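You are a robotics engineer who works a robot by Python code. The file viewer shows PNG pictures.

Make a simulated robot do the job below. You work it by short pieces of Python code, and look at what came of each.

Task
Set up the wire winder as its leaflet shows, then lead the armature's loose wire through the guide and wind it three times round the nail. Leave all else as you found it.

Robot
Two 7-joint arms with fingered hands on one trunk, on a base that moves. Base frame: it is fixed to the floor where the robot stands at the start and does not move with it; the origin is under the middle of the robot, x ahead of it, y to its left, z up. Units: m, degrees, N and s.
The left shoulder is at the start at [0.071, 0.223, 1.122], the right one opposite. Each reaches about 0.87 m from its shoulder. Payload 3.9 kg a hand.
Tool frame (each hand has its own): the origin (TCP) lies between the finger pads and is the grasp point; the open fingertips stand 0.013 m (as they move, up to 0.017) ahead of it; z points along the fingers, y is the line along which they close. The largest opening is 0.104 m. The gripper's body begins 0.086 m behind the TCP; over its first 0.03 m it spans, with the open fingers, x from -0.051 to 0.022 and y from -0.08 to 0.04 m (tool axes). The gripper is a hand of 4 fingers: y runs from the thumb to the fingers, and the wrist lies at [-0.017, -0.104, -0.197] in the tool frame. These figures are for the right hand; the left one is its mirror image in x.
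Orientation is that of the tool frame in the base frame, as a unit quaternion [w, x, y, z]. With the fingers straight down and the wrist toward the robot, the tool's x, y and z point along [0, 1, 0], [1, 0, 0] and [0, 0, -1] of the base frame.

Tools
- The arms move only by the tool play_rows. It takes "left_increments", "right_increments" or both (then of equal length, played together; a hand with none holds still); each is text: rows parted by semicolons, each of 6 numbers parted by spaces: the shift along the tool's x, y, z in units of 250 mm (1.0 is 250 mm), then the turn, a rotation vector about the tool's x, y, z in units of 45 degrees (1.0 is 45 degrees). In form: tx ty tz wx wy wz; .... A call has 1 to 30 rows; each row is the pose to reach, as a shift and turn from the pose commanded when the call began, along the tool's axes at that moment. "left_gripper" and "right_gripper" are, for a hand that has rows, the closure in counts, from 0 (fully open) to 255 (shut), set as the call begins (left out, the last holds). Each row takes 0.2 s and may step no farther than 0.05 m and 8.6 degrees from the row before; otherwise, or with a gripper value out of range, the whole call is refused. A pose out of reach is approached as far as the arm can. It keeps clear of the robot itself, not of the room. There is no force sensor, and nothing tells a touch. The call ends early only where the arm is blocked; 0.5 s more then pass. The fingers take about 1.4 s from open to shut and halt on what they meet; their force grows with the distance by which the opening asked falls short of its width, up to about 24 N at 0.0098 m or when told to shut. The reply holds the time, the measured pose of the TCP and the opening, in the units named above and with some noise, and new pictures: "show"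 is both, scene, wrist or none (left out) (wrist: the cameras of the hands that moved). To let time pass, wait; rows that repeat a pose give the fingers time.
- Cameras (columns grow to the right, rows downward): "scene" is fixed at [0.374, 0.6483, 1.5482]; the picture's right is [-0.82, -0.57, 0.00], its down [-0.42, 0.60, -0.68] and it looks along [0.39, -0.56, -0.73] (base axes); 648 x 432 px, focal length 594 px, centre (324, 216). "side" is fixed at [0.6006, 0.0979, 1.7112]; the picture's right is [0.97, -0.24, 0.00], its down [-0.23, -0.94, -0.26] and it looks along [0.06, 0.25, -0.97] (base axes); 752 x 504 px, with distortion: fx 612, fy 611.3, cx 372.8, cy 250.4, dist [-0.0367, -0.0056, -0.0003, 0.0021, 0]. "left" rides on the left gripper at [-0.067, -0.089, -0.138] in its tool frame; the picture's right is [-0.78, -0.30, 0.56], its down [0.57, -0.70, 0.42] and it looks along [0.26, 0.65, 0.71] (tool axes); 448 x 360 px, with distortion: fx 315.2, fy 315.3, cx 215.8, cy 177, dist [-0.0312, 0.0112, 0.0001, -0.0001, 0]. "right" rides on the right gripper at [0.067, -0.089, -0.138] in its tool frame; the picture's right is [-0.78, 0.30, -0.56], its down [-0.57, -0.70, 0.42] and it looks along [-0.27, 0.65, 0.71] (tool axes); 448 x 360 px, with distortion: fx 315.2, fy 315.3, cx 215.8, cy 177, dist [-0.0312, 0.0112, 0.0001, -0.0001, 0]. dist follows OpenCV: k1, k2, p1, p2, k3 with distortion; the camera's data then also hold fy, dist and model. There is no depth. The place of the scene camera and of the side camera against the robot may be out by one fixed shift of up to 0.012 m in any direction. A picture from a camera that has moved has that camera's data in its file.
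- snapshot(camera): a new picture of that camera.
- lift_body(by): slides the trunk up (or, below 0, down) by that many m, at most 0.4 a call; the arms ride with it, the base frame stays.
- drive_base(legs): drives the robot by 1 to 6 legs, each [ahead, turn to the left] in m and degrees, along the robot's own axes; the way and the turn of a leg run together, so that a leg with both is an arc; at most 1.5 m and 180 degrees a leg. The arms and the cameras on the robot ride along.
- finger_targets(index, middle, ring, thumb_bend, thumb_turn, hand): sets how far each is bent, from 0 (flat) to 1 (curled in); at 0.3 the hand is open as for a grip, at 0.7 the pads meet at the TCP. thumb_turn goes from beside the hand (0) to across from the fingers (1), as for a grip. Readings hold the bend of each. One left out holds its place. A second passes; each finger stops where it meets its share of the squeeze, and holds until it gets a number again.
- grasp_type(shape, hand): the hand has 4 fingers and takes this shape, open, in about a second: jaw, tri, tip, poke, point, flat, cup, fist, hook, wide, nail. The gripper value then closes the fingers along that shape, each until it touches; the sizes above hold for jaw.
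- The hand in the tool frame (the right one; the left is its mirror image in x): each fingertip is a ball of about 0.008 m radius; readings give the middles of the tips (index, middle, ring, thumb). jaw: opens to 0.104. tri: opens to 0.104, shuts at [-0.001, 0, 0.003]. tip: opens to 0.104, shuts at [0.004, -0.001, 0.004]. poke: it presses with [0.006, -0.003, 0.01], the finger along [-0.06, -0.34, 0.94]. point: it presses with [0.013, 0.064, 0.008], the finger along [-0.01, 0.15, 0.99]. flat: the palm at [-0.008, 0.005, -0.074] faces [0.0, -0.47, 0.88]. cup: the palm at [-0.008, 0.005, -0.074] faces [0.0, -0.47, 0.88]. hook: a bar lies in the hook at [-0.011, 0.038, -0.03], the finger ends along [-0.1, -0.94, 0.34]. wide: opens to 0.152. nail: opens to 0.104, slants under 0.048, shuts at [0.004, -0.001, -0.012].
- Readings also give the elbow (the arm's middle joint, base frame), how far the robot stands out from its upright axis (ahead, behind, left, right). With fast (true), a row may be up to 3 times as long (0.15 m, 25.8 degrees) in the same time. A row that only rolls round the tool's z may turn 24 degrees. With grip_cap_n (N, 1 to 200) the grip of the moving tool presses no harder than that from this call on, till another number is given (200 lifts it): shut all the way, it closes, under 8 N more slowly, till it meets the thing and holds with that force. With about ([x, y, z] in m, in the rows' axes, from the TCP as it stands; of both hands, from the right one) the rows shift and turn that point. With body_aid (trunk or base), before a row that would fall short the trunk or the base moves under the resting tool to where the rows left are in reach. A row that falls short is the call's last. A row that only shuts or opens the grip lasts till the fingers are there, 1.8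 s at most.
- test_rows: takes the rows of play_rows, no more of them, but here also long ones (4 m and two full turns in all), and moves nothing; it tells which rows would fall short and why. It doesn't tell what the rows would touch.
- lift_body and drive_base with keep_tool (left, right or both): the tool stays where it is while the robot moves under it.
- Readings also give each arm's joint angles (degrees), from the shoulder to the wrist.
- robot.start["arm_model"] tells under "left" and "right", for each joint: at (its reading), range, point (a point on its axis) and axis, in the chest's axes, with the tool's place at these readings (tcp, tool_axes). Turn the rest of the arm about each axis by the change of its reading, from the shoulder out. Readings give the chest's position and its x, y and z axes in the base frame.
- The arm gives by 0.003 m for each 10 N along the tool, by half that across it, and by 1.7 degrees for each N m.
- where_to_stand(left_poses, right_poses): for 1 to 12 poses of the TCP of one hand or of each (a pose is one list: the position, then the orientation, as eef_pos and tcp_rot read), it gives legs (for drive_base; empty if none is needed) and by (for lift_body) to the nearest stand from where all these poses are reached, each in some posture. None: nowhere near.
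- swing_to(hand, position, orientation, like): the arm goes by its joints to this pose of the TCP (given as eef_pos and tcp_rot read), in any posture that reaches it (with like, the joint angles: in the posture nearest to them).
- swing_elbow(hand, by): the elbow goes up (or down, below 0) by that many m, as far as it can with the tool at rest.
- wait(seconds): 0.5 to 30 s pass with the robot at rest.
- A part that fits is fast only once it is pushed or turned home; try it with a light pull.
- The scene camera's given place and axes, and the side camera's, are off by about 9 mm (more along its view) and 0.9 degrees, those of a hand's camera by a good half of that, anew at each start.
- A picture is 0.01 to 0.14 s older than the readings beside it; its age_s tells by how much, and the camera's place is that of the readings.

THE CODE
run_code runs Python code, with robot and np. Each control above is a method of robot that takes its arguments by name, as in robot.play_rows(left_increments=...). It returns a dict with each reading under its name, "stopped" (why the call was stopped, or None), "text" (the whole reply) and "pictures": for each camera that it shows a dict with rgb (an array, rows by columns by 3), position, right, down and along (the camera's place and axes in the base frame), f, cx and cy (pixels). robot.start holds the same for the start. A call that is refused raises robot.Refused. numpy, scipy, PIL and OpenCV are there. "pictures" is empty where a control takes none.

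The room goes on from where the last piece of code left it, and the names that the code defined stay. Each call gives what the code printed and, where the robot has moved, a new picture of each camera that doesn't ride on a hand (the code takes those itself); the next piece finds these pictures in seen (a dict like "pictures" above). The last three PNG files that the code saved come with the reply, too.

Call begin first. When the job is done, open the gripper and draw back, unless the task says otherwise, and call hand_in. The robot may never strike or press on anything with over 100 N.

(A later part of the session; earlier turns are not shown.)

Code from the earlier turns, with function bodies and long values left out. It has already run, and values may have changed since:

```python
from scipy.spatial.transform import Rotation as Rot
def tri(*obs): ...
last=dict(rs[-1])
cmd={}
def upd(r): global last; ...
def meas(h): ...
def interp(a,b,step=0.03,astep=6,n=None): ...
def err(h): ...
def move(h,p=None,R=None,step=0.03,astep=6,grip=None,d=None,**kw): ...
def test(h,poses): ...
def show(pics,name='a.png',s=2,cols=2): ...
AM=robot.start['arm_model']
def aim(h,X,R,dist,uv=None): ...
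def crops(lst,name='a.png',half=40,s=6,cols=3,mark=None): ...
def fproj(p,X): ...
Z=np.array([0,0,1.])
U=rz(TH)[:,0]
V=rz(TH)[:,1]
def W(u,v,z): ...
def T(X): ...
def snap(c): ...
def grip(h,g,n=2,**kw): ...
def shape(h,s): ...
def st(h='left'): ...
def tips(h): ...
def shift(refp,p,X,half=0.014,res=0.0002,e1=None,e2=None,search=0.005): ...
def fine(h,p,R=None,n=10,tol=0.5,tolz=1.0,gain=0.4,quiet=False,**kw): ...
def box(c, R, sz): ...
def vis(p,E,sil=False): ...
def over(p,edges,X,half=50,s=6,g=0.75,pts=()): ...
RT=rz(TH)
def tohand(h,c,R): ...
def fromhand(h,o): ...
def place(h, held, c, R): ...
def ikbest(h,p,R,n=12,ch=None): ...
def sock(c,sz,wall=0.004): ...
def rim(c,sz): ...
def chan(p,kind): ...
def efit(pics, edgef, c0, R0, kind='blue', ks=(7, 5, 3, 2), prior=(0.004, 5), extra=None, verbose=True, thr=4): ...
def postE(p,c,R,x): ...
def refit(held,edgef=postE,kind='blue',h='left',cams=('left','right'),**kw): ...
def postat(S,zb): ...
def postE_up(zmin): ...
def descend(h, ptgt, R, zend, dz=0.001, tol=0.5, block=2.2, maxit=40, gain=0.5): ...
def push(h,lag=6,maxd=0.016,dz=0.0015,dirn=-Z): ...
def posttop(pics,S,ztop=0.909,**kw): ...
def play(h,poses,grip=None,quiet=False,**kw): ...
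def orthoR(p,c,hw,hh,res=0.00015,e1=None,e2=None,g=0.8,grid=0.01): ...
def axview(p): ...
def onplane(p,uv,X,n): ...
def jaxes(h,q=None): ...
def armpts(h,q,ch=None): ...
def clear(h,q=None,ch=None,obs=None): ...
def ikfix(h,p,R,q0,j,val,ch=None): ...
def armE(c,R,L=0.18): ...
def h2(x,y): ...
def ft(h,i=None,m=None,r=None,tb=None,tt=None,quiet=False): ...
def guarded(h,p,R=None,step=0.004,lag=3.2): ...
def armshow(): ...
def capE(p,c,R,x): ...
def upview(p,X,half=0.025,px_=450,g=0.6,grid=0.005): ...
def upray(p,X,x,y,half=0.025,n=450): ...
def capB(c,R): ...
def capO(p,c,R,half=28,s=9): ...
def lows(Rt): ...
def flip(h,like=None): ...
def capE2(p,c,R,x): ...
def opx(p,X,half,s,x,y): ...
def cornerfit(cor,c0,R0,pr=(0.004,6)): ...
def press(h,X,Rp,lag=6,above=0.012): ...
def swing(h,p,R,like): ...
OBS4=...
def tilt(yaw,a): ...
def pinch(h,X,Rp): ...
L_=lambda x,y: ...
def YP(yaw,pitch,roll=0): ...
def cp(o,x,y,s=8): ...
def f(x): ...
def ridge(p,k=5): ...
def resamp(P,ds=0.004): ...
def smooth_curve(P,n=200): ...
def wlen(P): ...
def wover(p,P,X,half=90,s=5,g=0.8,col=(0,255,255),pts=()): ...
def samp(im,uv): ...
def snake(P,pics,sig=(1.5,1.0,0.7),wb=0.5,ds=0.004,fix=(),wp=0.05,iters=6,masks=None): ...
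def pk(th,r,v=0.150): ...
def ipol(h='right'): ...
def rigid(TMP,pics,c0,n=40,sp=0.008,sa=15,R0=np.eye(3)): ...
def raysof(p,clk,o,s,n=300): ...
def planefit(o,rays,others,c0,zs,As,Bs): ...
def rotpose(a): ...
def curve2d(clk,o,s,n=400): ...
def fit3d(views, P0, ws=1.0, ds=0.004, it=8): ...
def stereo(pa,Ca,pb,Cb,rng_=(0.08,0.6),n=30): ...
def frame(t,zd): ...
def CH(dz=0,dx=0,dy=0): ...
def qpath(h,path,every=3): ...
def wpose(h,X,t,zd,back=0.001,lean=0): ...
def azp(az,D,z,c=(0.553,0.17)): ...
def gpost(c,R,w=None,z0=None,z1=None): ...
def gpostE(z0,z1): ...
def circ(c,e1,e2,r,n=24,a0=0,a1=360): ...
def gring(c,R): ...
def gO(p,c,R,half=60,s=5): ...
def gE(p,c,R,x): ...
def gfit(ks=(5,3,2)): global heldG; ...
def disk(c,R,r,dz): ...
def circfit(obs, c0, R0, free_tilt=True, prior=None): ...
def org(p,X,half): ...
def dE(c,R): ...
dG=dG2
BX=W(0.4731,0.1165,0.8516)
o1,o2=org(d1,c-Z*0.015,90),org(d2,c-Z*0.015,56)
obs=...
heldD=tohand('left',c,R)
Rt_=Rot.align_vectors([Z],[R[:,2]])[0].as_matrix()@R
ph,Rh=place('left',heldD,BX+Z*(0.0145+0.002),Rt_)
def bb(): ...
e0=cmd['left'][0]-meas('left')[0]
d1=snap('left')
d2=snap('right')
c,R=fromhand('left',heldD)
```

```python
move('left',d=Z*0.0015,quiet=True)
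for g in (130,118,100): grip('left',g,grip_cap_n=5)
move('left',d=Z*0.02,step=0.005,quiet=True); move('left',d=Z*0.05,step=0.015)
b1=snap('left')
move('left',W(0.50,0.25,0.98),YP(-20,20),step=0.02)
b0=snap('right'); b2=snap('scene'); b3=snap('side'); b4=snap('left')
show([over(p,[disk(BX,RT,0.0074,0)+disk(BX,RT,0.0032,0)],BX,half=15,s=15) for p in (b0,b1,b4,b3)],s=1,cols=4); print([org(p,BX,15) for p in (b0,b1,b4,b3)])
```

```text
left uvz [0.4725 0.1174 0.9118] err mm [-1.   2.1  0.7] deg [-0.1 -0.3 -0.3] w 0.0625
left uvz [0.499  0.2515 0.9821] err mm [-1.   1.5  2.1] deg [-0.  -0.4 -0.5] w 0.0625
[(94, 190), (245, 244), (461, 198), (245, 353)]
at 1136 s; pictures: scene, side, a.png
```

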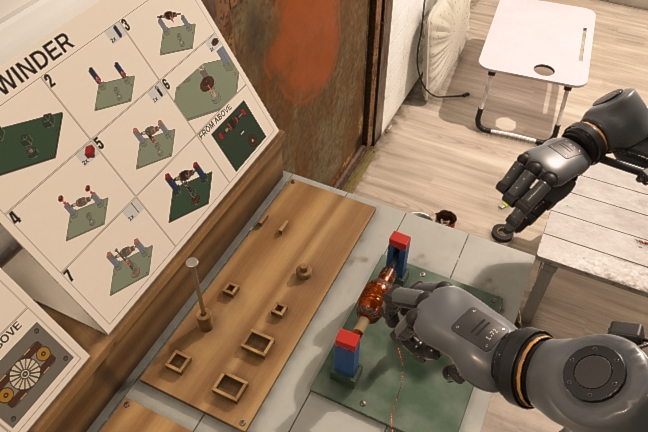

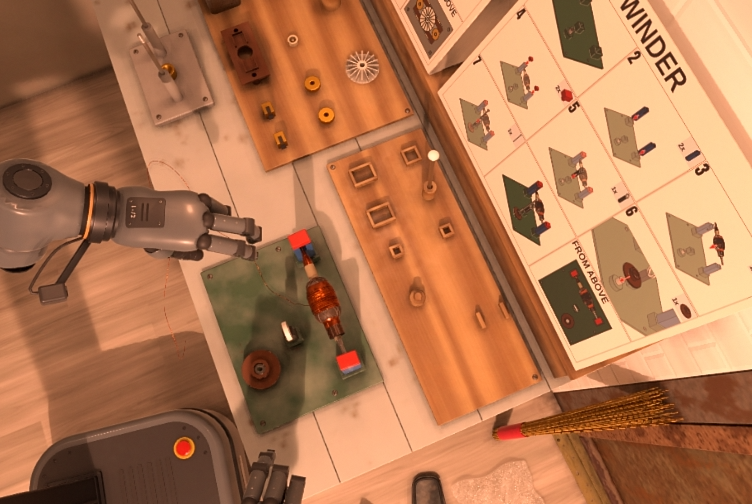

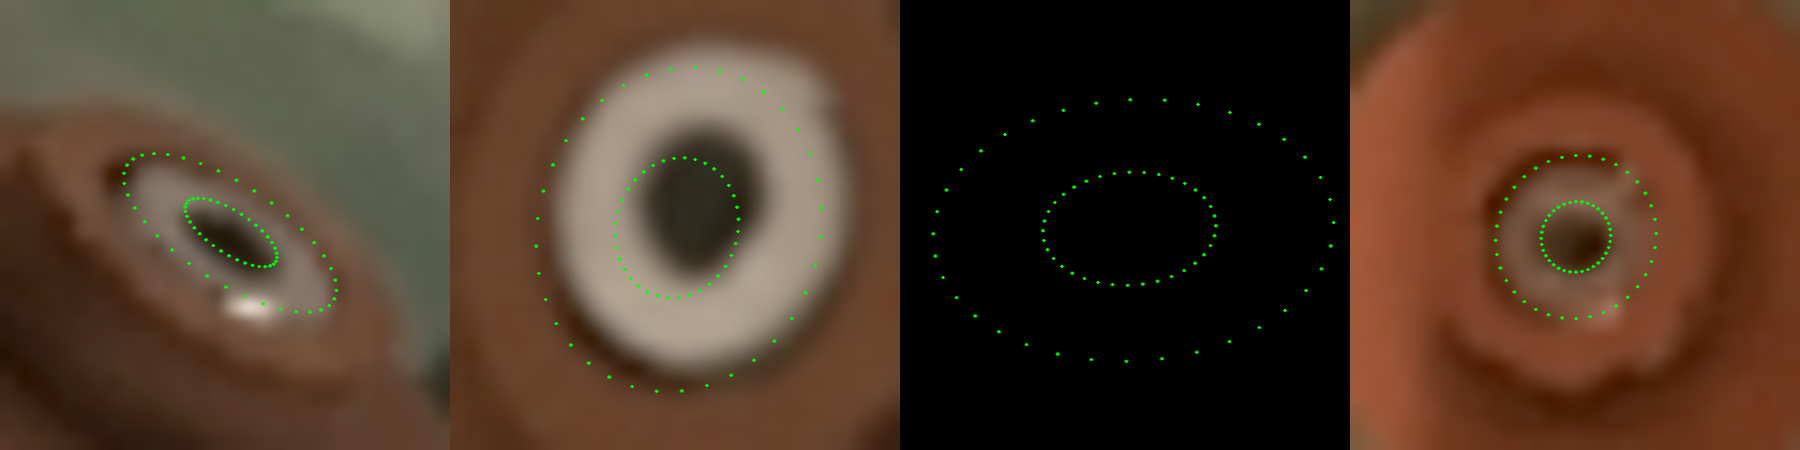

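```python
X,e=tri((b0,cp((94,190),230,238,15)),(b1,cp((245,244),253,198,15)),(b3,cp((245,353),231,238,15))); print(T(X),e); BX=X
OBS4.append(((0.446,0.089,0.82),(0.50,0.143,0.853)))
NH=W(0.7904,0.2677,0.9738)
move('right',W(0.50,-0.02,1.0),YP(45,30))
move('left',W(0.66,0.33,1.02),YP(-12,25)); r=upd(robot.lift_body(by=-0.04,keep_tool='both'))
move('left',W(0.745,0.355,0.985),YP(-12,25),step=0.02); n1=snap('left')
move('right',W(0.66,0.12,1.0),YP(35,35)); print(last['right_joint angles']); n2=snap('right'); n3=snap('scene'); n4=snap('side')
Xn=W(0.7904,0.2677,0.915)
show([wover(n1,None,Xn,half=110,s=4),wover(n2,None,Xn,half=88,s=5)],s=1)
show([wover(n3,None,Xn,half=55,s=8),wover(n4,None,Xn,half=44,s=10)],'b.png',s=1)
```

```text
[0.4729 0.1156 0.8513] [0.3, 1.3, 0.6]
right uvz [ 0.4994 -0.0214  0.9999] err mm [-0.6 -1.4 -0.1] deg [-0.3 -0.  -0.1] w 0.0287
left uvz [0.6599 0.3302 1.022 ] err mm [-0.1  0.2  2. ] deg [ 0.3 -0.2 -0.3] w 0.0625
left uvz [0.7461 0.3552 0.9885] err mm [1.1 0.2 3.5] deg [ 0.4 -0.1 -0.3] w 0.0625
right uvz [0.6595 0.12   1.0005] err mm [-0.5 -0.   0.5] deg [-0.3 -0.3  0.4] w 0.0287
[56.3, 17.0, -64.7, 83.9, 3.7, -33.2, 57.6]
origin (235, 80) s 4; origin (40, 97) s 5; origin (144, 236) s 8; origin (386, 129) s 10;
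at 1144 s; pictures: scene, side, a.png, b.png
```

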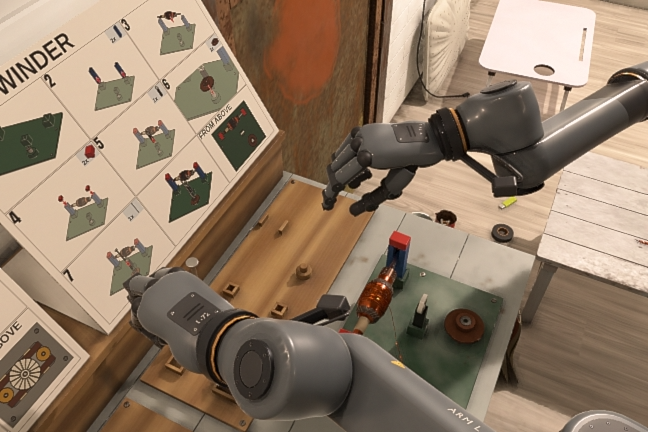

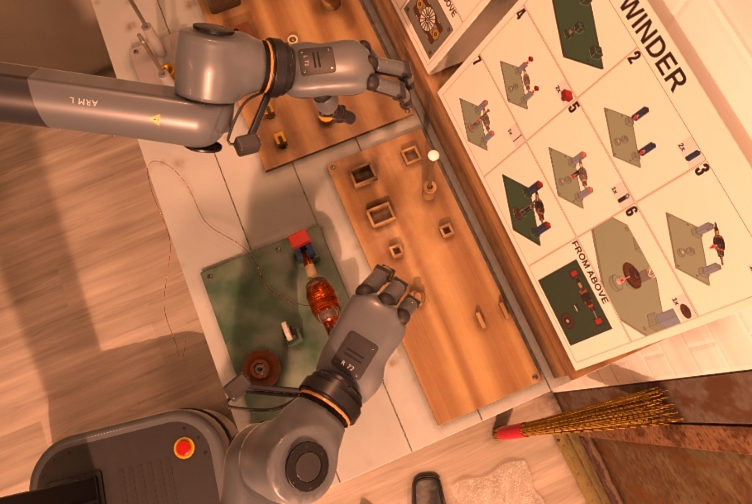

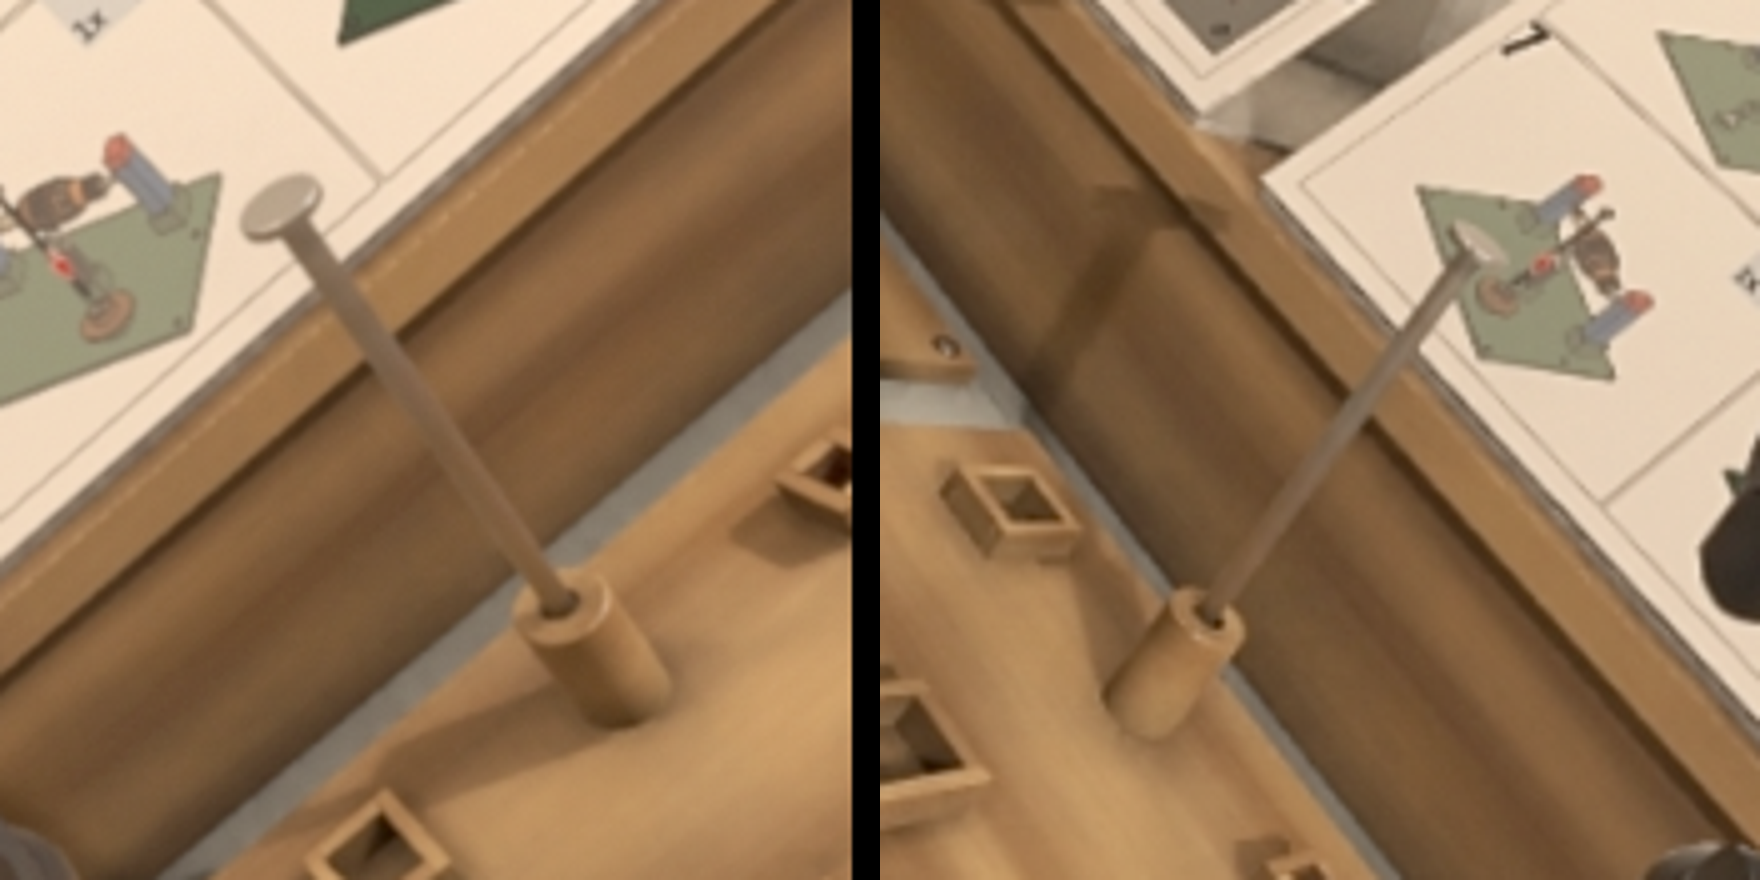

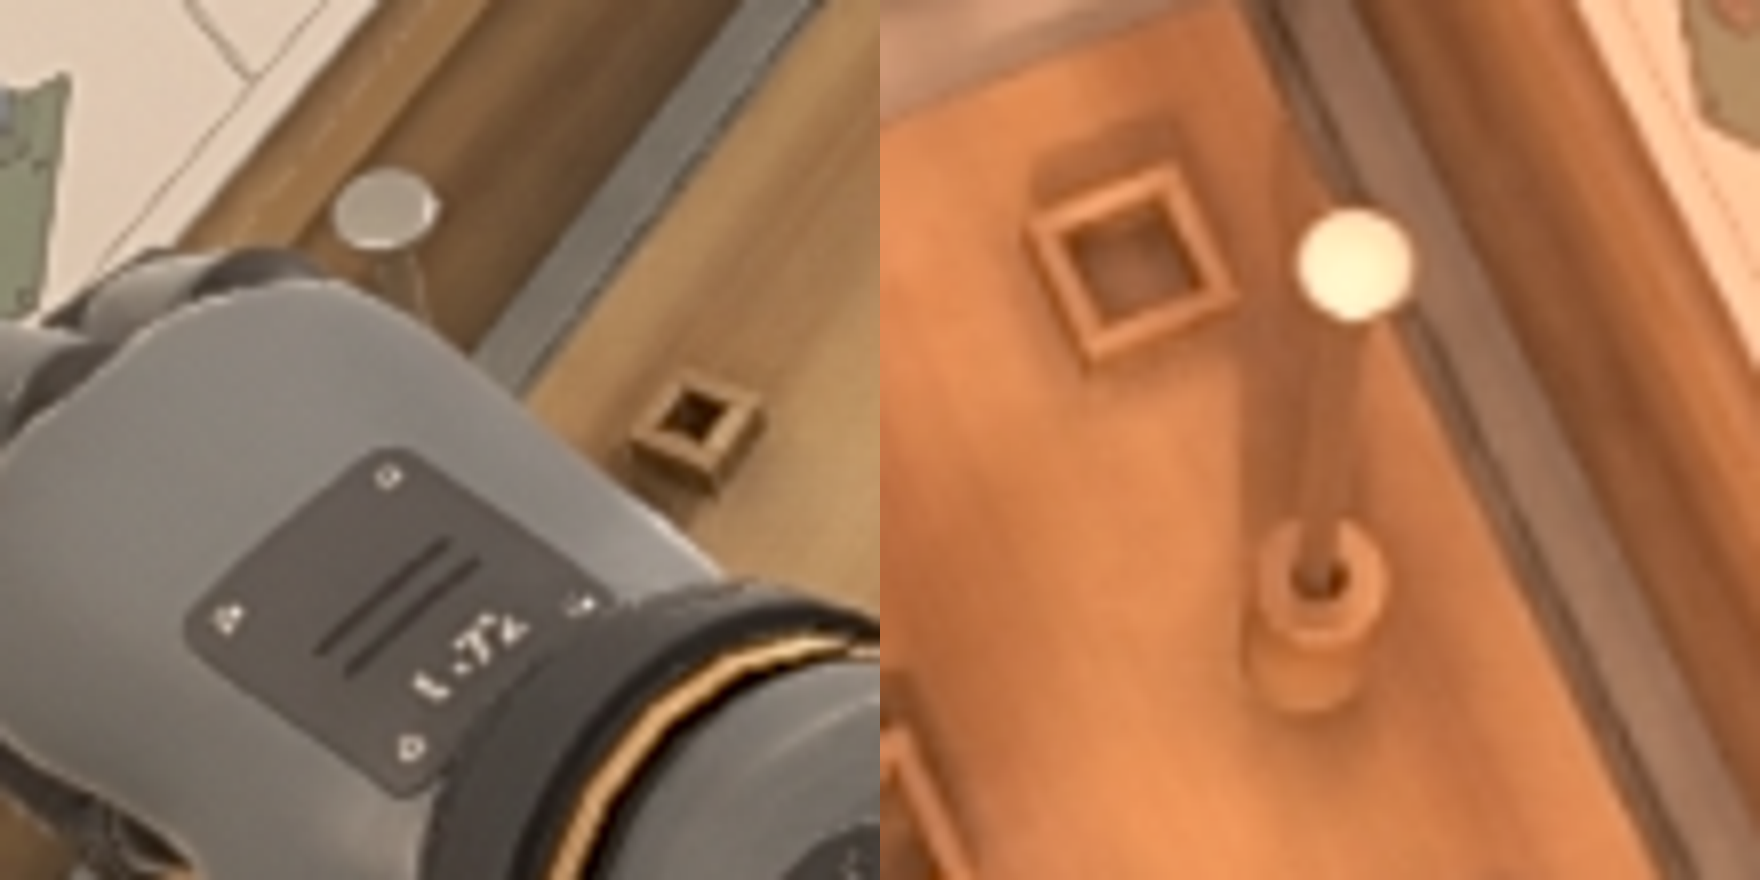

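```python
NH,e=tri((n1,cp((235,80),280,203,4)),(n2,cp((40,97),1482-880,243,5)),(n3,cp((144,236),386,207,8)),(n4,cp((386,129),1356-880,262,10))); print(T(NH),e)
NB,e=tri((n1,cp((235,80),561,602,4)),(n2,cp((40,97),1210-880,613,5)),(n4,cp((386,129),1319-880,573,10))); print(T(NB),e)
ax=(NH-NB)/np.linalg.norm(NH-NB); print(T(ax))
def nE(c,a,L=0.146,r=0.0028,rh=0.0072):
    e1=np.cross(a,V); e1/=np.linalg.norm(e1); e2=np.cross(a,e1); return [circ(c,e1,e2,rh),[(c,c-a*L)]]
def nsil(p,c,a,L=0.146,r=0.0028):
    s=np.cross(a,c-p['position']); s/=np.linalg.norm(s); return [(c+s*r,c+s*r-a*L),(c-s*r,c-s*r-a*L)]
show([over(p,[nE(NH,ax)[0],nsil(p,NH,ax)],NH-ax*0.01,half=h_,s=450//(2*h_)) for p,h_ in ((n1,22),(n2,15),(n3,15),(n4,15))],s=1,cols=4)
```

```text
[0.7897 0.2672 0.9764] [1.2, 0.5, 0.2, 0.7]
[0.7943 0.2666 0.8612] [0.9, 0.2, 0.6]
[-0.0399  0.0049  0.9992]
at 1144 s; pictures: a.png
```

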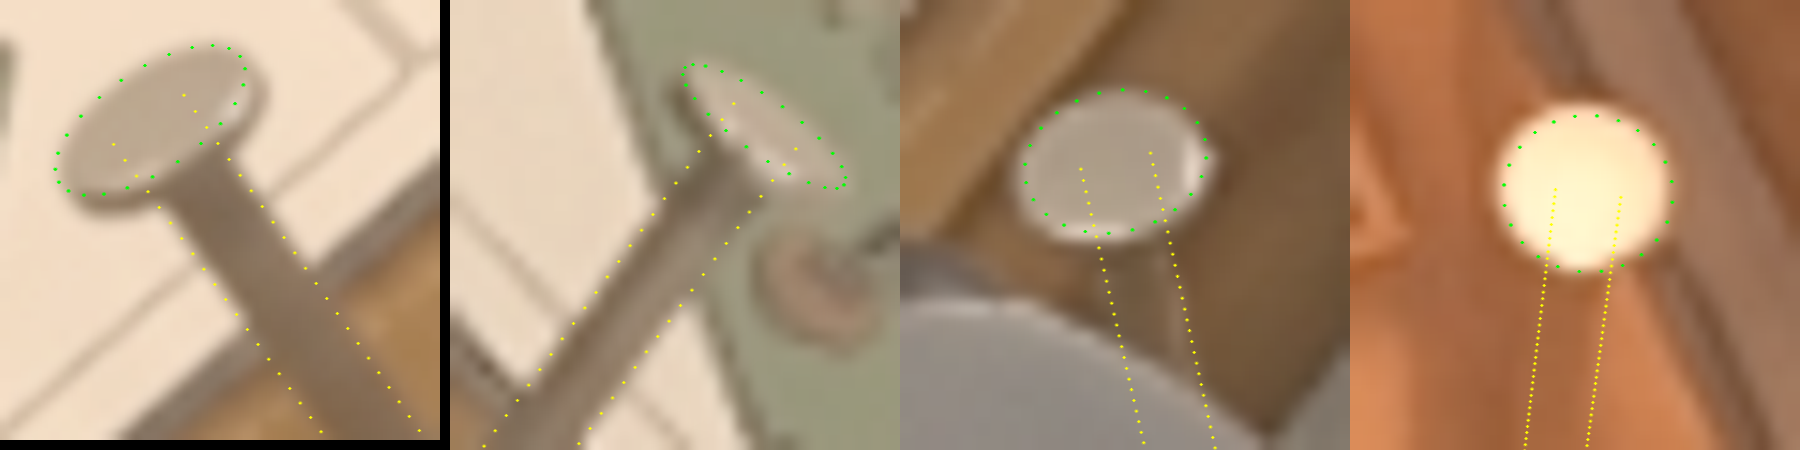

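```python
import inspect
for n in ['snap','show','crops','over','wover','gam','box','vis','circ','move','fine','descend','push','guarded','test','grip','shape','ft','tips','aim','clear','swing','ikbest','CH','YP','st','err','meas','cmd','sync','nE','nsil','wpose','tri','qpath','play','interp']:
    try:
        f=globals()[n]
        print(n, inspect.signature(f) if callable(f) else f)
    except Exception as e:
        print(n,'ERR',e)
print(st())
print(OBS4)
```

```text
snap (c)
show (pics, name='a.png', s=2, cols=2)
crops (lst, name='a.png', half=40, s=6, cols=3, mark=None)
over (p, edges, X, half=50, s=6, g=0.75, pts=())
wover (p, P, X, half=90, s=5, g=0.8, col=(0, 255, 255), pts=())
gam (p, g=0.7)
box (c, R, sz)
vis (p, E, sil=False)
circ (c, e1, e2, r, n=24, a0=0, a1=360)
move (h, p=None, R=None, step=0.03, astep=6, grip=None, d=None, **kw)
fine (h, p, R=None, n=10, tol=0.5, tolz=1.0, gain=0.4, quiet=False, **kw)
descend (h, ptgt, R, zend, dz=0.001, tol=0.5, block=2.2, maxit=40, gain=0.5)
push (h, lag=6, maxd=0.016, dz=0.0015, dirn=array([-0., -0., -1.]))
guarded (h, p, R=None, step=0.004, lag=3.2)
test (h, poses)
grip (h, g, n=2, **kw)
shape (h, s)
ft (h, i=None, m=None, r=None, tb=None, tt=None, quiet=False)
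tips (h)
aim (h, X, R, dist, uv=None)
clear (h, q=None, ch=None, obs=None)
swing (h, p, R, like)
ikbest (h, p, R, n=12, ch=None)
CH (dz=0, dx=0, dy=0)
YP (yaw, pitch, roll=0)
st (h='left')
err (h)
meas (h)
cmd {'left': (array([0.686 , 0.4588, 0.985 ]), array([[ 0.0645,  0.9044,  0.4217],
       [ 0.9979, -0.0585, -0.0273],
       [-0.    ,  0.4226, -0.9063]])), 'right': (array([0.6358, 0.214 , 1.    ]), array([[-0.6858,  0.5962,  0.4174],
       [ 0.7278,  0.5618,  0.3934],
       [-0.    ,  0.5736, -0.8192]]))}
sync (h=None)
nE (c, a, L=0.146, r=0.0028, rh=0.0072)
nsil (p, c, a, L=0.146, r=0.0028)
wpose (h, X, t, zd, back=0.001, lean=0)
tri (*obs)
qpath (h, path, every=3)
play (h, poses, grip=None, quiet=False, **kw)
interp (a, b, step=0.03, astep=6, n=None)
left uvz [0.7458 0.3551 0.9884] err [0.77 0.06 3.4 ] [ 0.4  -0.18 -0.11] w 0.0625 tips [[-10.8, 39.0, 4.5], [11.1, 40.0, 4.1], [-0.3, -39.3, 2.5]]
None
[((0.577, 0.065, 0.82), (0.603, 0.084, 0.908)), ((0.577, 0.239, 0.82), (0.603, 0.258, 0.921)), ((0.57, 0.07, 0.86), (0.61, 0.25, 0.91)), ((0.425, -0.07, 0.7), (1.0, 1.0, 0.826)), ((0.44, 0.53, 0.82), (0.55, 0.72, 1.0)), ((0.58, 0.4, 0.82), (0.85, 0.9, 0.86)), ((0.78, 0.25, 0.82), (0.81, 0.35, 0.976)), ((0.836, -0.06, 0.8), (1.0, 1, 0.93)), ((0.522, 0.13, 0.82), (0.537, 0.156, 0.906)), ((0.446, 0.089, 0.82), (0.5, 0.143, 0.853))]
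at 1144 s; pictures: none, as the robot has not moved
```

```python
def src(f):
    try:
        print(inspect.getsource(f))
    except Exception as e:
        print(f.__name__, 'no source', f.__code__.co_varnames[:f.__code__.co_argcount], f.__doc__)
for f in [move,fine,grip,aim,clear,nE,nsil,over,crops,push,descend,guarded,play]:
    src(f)
P={c:snap(c) for c in ['scene','side','left','right']}
show([P['scene'],P['side']],'a.png',s=2,cols=1)
show([P['left'],P['right']],'b.png',s=2,cols=2)
```

```text
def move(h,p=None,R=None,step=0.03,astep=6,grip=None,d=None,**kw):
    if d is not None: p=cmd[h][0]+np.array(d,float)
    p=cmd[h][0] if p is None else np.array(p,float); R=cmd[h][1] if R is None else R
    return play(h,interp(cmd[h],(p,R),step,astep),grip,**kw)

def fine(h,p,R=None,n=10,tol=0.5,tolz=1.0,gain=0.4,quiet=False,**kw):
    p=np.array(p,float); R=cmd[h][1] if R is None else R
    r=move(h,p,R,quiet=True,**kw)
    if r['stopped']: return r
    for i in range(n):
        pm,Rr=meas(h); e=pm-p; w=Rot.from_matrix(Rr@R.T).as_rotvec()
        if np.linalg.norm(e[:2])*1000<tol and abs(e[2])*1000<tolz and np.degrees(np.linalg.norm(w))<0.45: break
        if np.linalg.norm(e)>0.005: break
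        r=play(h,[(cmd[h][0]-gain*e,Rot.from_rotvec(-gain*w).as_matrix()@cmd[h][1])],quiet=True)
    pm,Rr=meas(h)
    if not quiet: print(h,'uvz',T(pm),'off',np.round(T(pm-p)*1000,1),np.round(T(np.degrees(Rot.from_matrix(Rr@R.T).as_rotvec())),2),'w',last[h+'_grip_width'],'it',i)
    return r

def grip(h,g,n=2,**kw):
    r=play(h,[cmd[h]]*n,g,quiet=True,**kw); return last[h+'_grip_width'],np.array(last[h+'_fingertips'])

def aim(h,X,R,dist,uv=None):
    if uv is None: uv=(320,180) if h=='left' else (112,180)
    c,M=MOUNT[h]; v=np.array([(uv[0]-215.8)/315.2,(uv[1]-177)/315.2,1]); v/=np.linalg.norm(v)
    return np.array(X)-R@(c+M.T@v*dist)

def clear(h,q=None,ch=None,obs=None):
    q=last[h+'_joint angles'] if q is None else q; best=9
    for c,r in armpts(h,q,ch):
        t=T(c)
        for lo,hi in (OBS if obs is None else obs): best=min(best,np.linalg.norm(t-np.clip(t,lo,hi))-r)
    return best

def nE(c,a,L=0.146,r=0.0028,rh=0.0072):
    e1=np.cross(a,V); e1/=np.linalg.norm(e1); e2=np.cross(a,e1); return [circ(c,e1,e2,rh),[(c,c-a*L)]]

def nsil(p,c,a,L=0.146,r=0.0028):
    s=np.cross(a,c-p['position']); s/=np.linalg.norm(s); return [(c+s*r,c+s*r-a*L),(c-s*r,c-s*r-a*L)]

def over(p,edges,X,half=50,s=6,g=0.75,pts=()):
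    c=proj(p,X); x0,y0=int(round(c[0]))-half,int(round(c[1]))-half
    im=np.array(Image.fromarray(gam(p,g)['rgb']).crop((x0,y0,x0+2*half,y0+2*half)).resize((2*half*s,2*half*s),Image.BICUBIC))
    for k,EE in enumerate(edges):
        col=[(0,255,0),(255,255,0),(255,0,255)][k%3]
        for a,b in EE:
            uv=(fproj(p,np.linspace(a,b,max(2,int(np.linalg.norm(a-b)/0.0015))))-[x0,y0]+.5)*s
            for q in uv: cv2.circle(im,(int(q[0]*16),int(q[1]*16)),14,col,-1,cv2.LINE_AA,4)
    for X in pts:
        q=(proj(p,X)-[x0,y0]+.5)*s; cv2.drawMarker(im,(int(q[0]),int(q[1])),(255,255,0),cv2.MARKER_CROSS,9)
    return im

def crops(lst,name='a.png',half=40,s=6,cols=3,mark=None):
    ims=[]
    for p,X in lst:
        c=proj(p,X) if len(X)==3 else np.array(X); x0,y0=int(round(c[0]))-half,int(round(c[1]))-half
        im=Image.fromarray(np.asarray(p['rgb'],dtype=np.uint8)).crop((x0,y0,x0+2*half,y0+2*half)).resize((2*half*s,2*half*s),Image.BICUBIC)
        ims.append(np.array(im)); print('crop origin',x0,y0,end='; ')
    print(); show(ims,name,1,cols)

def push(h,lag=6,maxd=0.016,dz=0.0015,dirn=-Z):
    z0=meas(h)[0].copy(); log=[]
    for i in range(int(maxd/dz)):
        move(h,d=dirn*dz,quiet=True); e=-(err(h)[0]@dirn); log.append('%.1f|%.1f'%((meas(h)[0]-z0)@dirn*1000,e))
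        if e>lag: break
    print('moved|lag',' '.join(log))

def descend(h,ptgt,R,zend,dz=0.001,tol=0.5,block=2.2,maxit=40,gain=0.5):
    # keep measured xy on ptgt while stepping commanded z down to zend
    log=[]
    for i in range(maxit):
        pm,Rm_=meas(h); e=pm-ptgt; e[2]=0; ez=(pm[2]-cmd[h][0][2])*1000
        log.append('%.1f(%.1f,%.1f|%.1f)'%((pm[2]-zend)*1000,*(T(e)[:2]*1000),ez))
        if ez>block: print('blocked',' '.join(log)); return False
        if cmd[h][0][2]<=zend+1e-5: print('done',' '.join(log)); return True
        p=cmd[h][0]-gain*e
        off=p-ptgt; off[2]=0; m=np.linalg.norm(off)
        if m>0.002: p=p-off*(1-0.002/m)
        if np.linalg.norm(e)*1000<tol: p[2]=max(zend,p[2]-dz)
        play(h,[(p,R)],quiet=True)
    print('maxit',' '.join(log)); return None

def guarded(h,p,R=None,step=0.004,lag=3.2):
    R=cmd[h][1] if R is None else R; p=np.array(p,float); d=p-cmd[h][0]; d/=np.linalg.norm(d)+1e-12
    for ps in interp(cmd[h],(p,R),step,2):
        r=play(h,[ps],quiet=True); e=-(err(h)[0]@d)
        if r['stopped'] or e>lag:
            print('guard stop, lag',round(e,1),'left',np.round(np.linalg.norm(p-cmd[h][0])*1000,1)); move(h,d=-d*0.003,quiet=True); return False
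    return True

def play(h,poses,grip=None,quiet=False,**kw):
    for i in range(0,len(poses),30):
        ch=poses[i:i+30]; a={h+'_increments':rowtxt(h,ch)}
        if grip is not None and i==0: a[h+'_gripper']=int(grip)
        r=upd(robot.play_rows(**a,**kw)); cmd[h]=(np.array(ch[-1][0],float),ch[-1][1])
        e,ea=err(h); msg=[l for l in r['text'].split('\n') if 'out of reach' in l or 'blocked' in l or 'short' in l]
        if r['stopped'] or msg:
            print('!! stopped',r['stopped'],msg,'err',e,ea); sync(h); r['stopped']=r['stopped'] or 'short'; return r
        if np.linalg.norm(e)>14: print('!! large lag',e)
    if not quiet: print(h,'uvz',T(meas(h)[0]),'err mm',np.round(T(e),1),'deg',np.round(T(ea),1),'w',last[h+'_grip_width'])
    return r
at 1144 s; pictures: b.png
```

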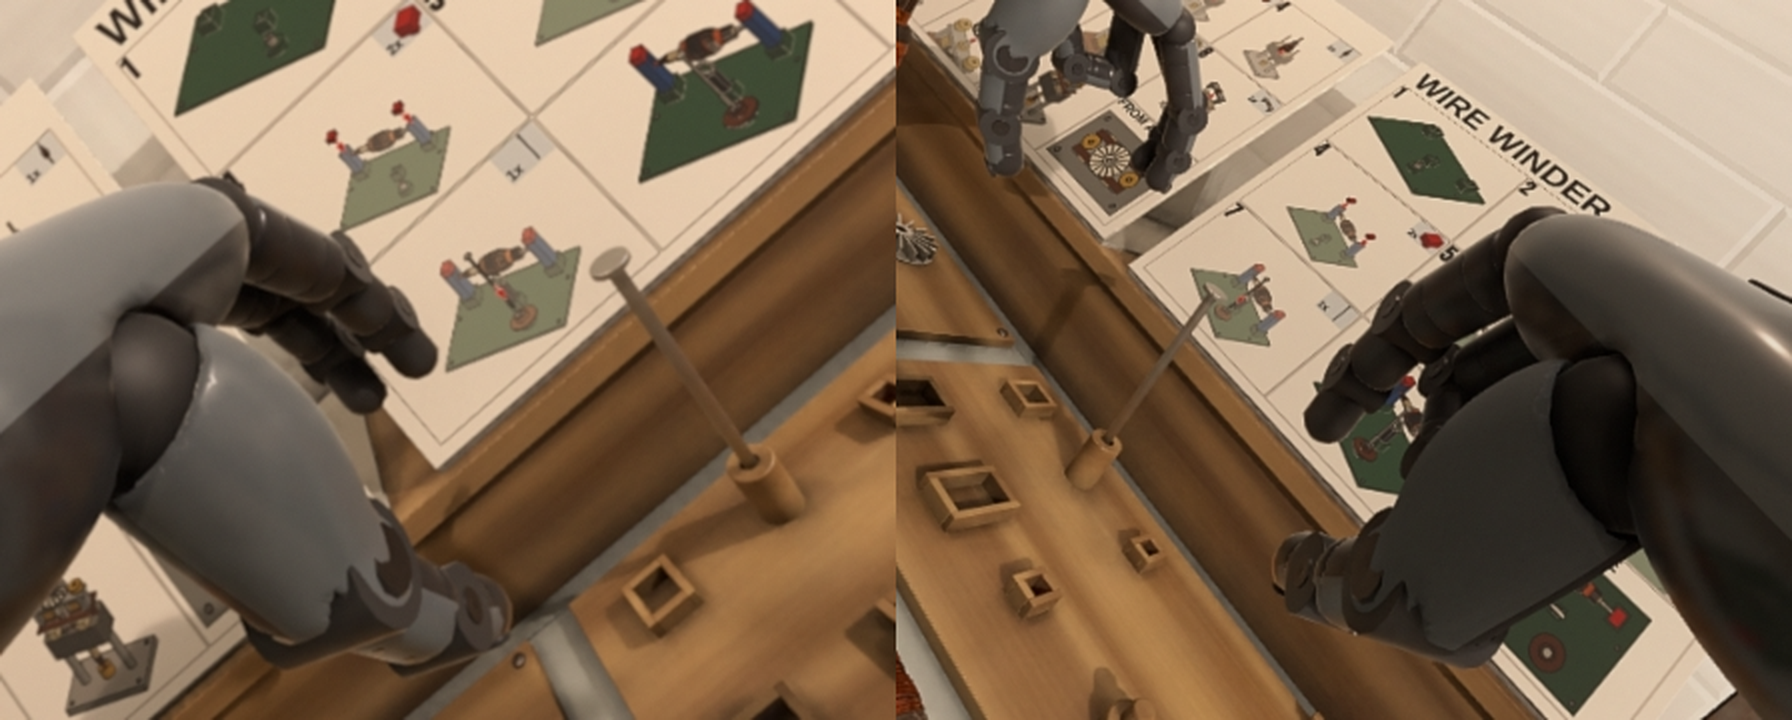

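```python
show([P['scene'],P['side']],'c.png',s=2,cols=1)
print(T(NH) if np.linalg.norm(NH-np.array([0.7897,0.2672,0.9764]))>0.01 else ('uvz',NH), ax)
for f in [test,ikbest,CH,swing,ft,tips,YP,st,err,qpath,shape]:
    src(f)
print(last['left_joint angles'],last['right_joint angles'], last.keys())
```

```text
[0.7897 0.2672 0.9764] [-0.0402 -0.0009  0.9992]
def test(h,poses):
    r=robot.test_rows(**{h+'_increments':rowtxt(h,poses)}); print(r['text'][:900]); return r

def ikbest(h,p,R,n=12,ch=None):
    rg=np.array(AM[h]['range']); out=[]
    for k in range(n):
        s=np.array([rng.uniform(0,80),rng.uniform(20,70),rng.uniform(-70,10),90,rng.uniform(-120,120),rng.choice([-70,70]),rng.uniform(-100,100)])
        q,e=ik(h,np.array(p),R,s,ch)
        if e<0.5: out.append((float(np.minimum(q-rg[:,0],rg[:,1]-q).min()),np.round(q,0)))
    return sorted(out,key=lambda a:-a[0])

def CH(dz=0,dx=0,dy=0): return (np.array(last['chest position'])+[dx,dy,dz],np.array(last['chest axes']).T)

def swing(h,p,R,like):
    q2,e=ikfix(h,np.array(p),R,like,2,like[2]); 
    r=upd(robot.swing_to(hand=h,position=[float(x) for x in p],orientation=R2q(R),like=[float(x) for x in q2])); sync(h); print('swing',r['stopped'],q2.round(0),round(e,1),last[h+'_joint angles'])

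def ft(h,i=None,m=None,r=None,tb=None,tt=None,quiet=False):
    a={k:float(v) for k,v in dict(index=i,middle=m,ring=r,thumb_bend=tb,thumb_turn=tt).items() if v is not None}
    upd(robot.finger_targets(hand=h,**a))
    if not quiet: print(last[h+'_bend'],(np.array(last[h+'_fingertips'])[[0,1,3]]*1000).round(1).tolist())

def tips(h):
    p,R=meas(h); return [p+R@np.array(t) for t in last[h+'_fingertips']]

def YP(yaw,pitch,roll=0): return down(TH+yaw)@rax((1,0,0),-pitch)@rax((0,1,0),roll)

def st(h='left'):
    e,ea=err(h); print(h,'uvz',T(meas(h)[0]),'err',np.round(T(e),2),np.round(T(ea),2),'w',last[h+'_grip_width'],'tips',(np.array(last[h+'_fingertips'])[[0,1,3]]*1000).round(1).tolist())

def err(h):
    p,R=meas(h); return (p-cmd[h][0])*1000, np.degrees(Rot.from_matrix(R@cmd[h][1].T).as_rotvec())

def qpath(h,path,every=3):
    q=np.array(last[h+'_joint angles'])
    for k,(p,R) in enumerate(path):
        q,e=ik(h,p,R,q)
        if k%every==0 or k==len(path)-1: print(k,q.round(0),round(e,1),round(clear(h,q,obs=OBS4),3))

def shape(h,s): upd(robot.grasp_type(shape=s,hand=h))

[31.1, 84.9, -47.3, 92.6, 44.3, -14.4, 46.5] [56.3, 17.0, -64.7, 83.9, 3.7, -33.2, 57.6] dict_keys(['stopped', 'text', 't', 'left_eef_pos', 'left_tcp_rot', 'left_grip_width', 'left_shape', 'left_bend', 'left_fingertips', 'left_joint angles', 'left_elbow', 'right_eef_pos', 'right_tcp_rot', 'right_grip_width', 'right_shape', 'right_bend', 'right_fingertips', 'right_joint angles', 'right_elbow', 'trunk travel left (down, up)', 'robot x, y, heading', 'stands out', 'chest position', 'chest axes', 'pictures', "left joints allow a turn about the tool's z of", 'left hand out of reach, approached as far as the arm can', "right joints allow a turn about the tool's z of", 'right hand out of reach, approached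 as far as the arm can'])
at 1144 s; pictures: none, as the robot has not moved
```

```python
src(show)
show([P['scene']],'d.png',s=2,cols=1)
show([P['side']],'e.png',s=2,cols=1)
import os; print(os.getcwd(), [(f,os.path.getsize(f)) for f in os.listdir('.') if f.endswith('.png')])
print(NH, NB, BX, ax)
```

```text
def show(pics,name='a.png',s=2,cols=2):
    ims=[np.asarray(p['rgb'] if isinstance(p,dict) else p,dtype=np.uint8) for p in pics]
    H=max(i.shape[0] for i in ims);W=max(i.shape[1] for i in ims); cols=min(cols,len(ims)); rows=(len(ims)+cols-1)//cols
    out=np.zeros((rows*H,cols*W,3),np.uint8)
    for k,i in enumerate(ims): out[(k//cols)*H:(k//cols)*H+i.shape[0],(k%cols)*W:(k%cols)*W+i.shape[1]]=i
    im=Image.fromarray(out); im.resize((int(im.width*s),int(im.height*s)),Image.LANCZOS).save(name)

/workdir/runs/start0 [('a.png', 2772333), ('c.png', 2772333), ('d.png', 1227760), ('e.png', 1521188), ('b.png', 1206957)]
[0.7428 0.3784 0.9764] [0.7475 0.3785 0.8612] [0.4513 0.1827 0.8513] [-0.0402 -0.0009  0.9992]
at 1144 s; pictures: d.png, e.png
```

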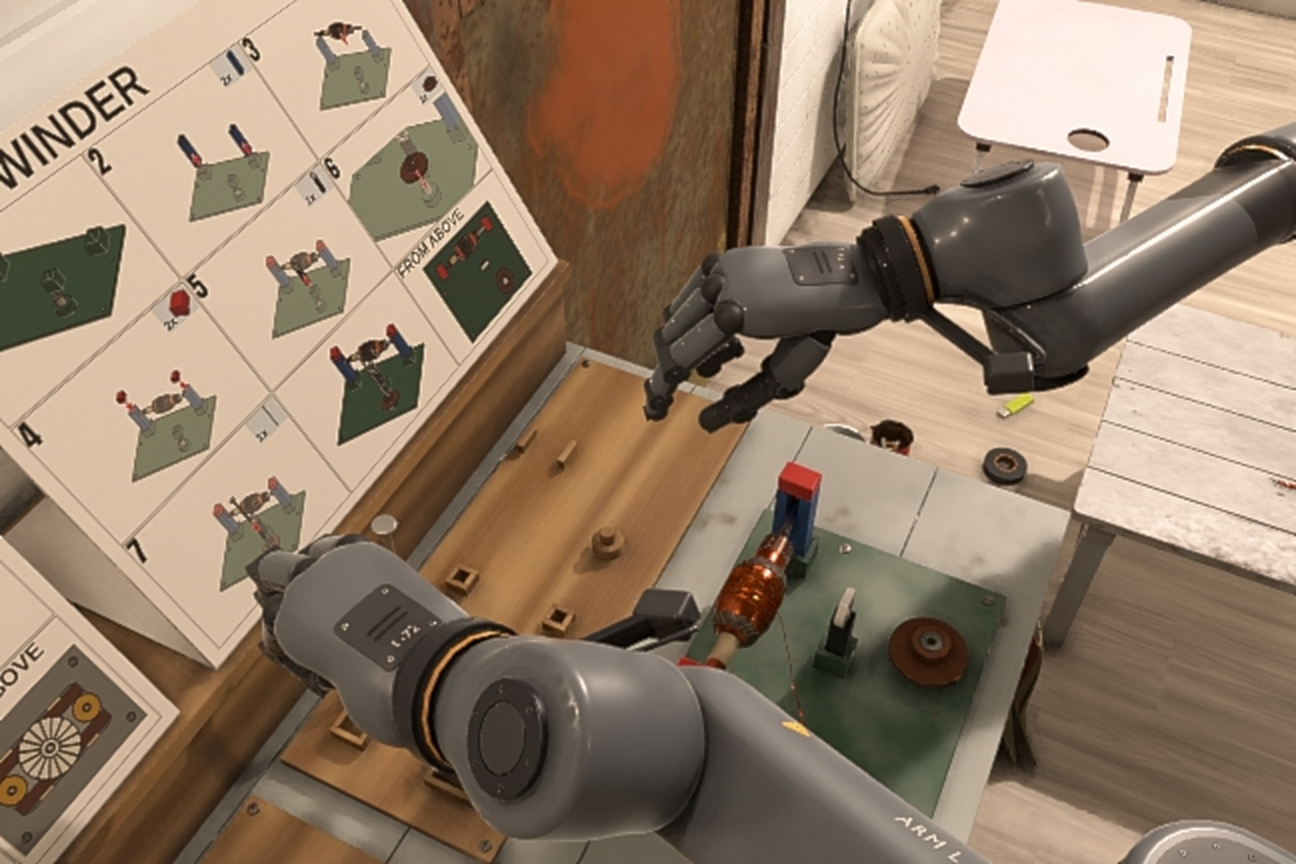

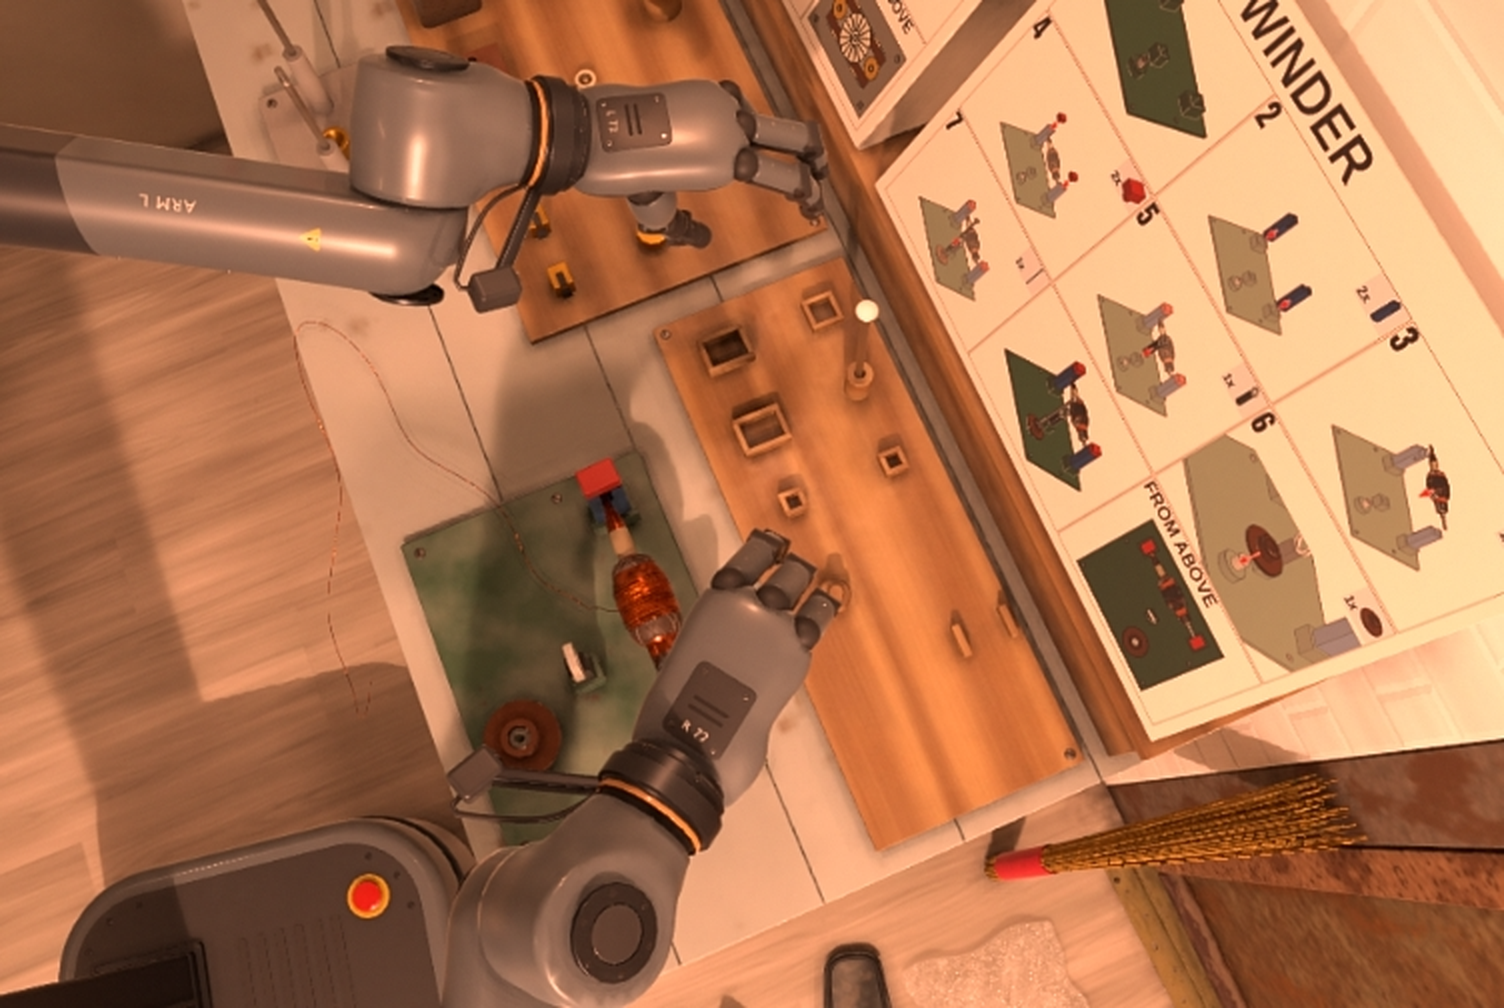

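```python
for a,b in [((138,549),(955,121)),((32,436),(1041,29)),((196,288),(1157,213)),((98,162),(1266,116))]:
    X,e=tri((P['scene'],np.array(a)/2),(P['side'],np.array(b)/2)); print(T(X),e)
Rn=YP(0,0)
NU=W(0.7943,0.2666,0.9764)
pg=NU-Z*0.001-Z*0.0025-Rn@np.array([0.0015,0.002,0.0035])
print(T(pg))
path=interp(cmd['left'],(cmd['left'][0]+Z*0.03,cmd['left'][1]))
path+=interp(path[-1],(pg+Z*0.035,Rn))
path+=interp(path[-1],(pg,Rn))
qpath('left',path,2)
print(AM['left']['range'])
print(last['chest position'],last['trunk travel left (down, up)'])
```

```text
[0.8904 0.358  0.9999] [0.4, 0.3]
[0.9339 0.3574 1.0736] [0.4, 0.3]
[0.9402 0.2227 1.0718] [1.7, 1.8]
[0.9783 0.2242 1.1501] [0.5, 0.6]
[0.7923 0.2651 0.9764]
0 [ 35.  88. -49.  95.  50. -16.  44.] 0.0 0.138
2 [ 47.  80. -53.  91.  59. -35.  39.] 0.0 0.164
4 [ 58.  69. -56.  81.  62. -52.  37.] 0.0 0.157
6 [ 62.  63. -59.  73.  63. -57.  37.] 0.0 0.138
7 [ 61.  62. -59.  73.  62. -55.  38.] 0.0 0.122
[[-66.0, 170.0], [-23.0, 147.0], [-147.0, 147.0], [2.0, 144.0], [-164.0, 164.0], [-115.0, 115.0], [-172.0, 172.0]]
[0.0004, -0.001, 1.2039] [-0.657, 0.283]
at 1144 s; pictures: none, as the robot has not moved
```

```python
path=interp(cmd['left'],(cmd['left'][0]+Z*0.03,cmd['left'][1]))
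path+=interp(path[-1],(pg+Z*0.03,Rn))
play('left',path,grip=150,grip_cap_n=4)
st('left')
P={c:snap(c) for c in ['scene','side','left','right']}
ims=[over(P[c],nE(NH,ax),NH+Z*0.012,half=60,s=5,pts=tips('left')) for c in ['left','right','scene']]
show(ims,'a.png',1,3)
```

```text
left uvz [0.7907 0.2654 1.0085] err mm [-1.6  0.3  2.1] deg [ 0.3 -0.  -0.4] w 0.0423
left uvz [0.7907 0.2654 1.0085] err [-1.6   0.34  2.1 ] [ 0.32 -0.02 -0.43] w 0.0423 tips [[-9.8, 29.1, 4.5], [11.3, 29.9, 3.3], [-0.5, -29.8, 2.9]]
at 1146 s; pictures: scene, side, a.png
```

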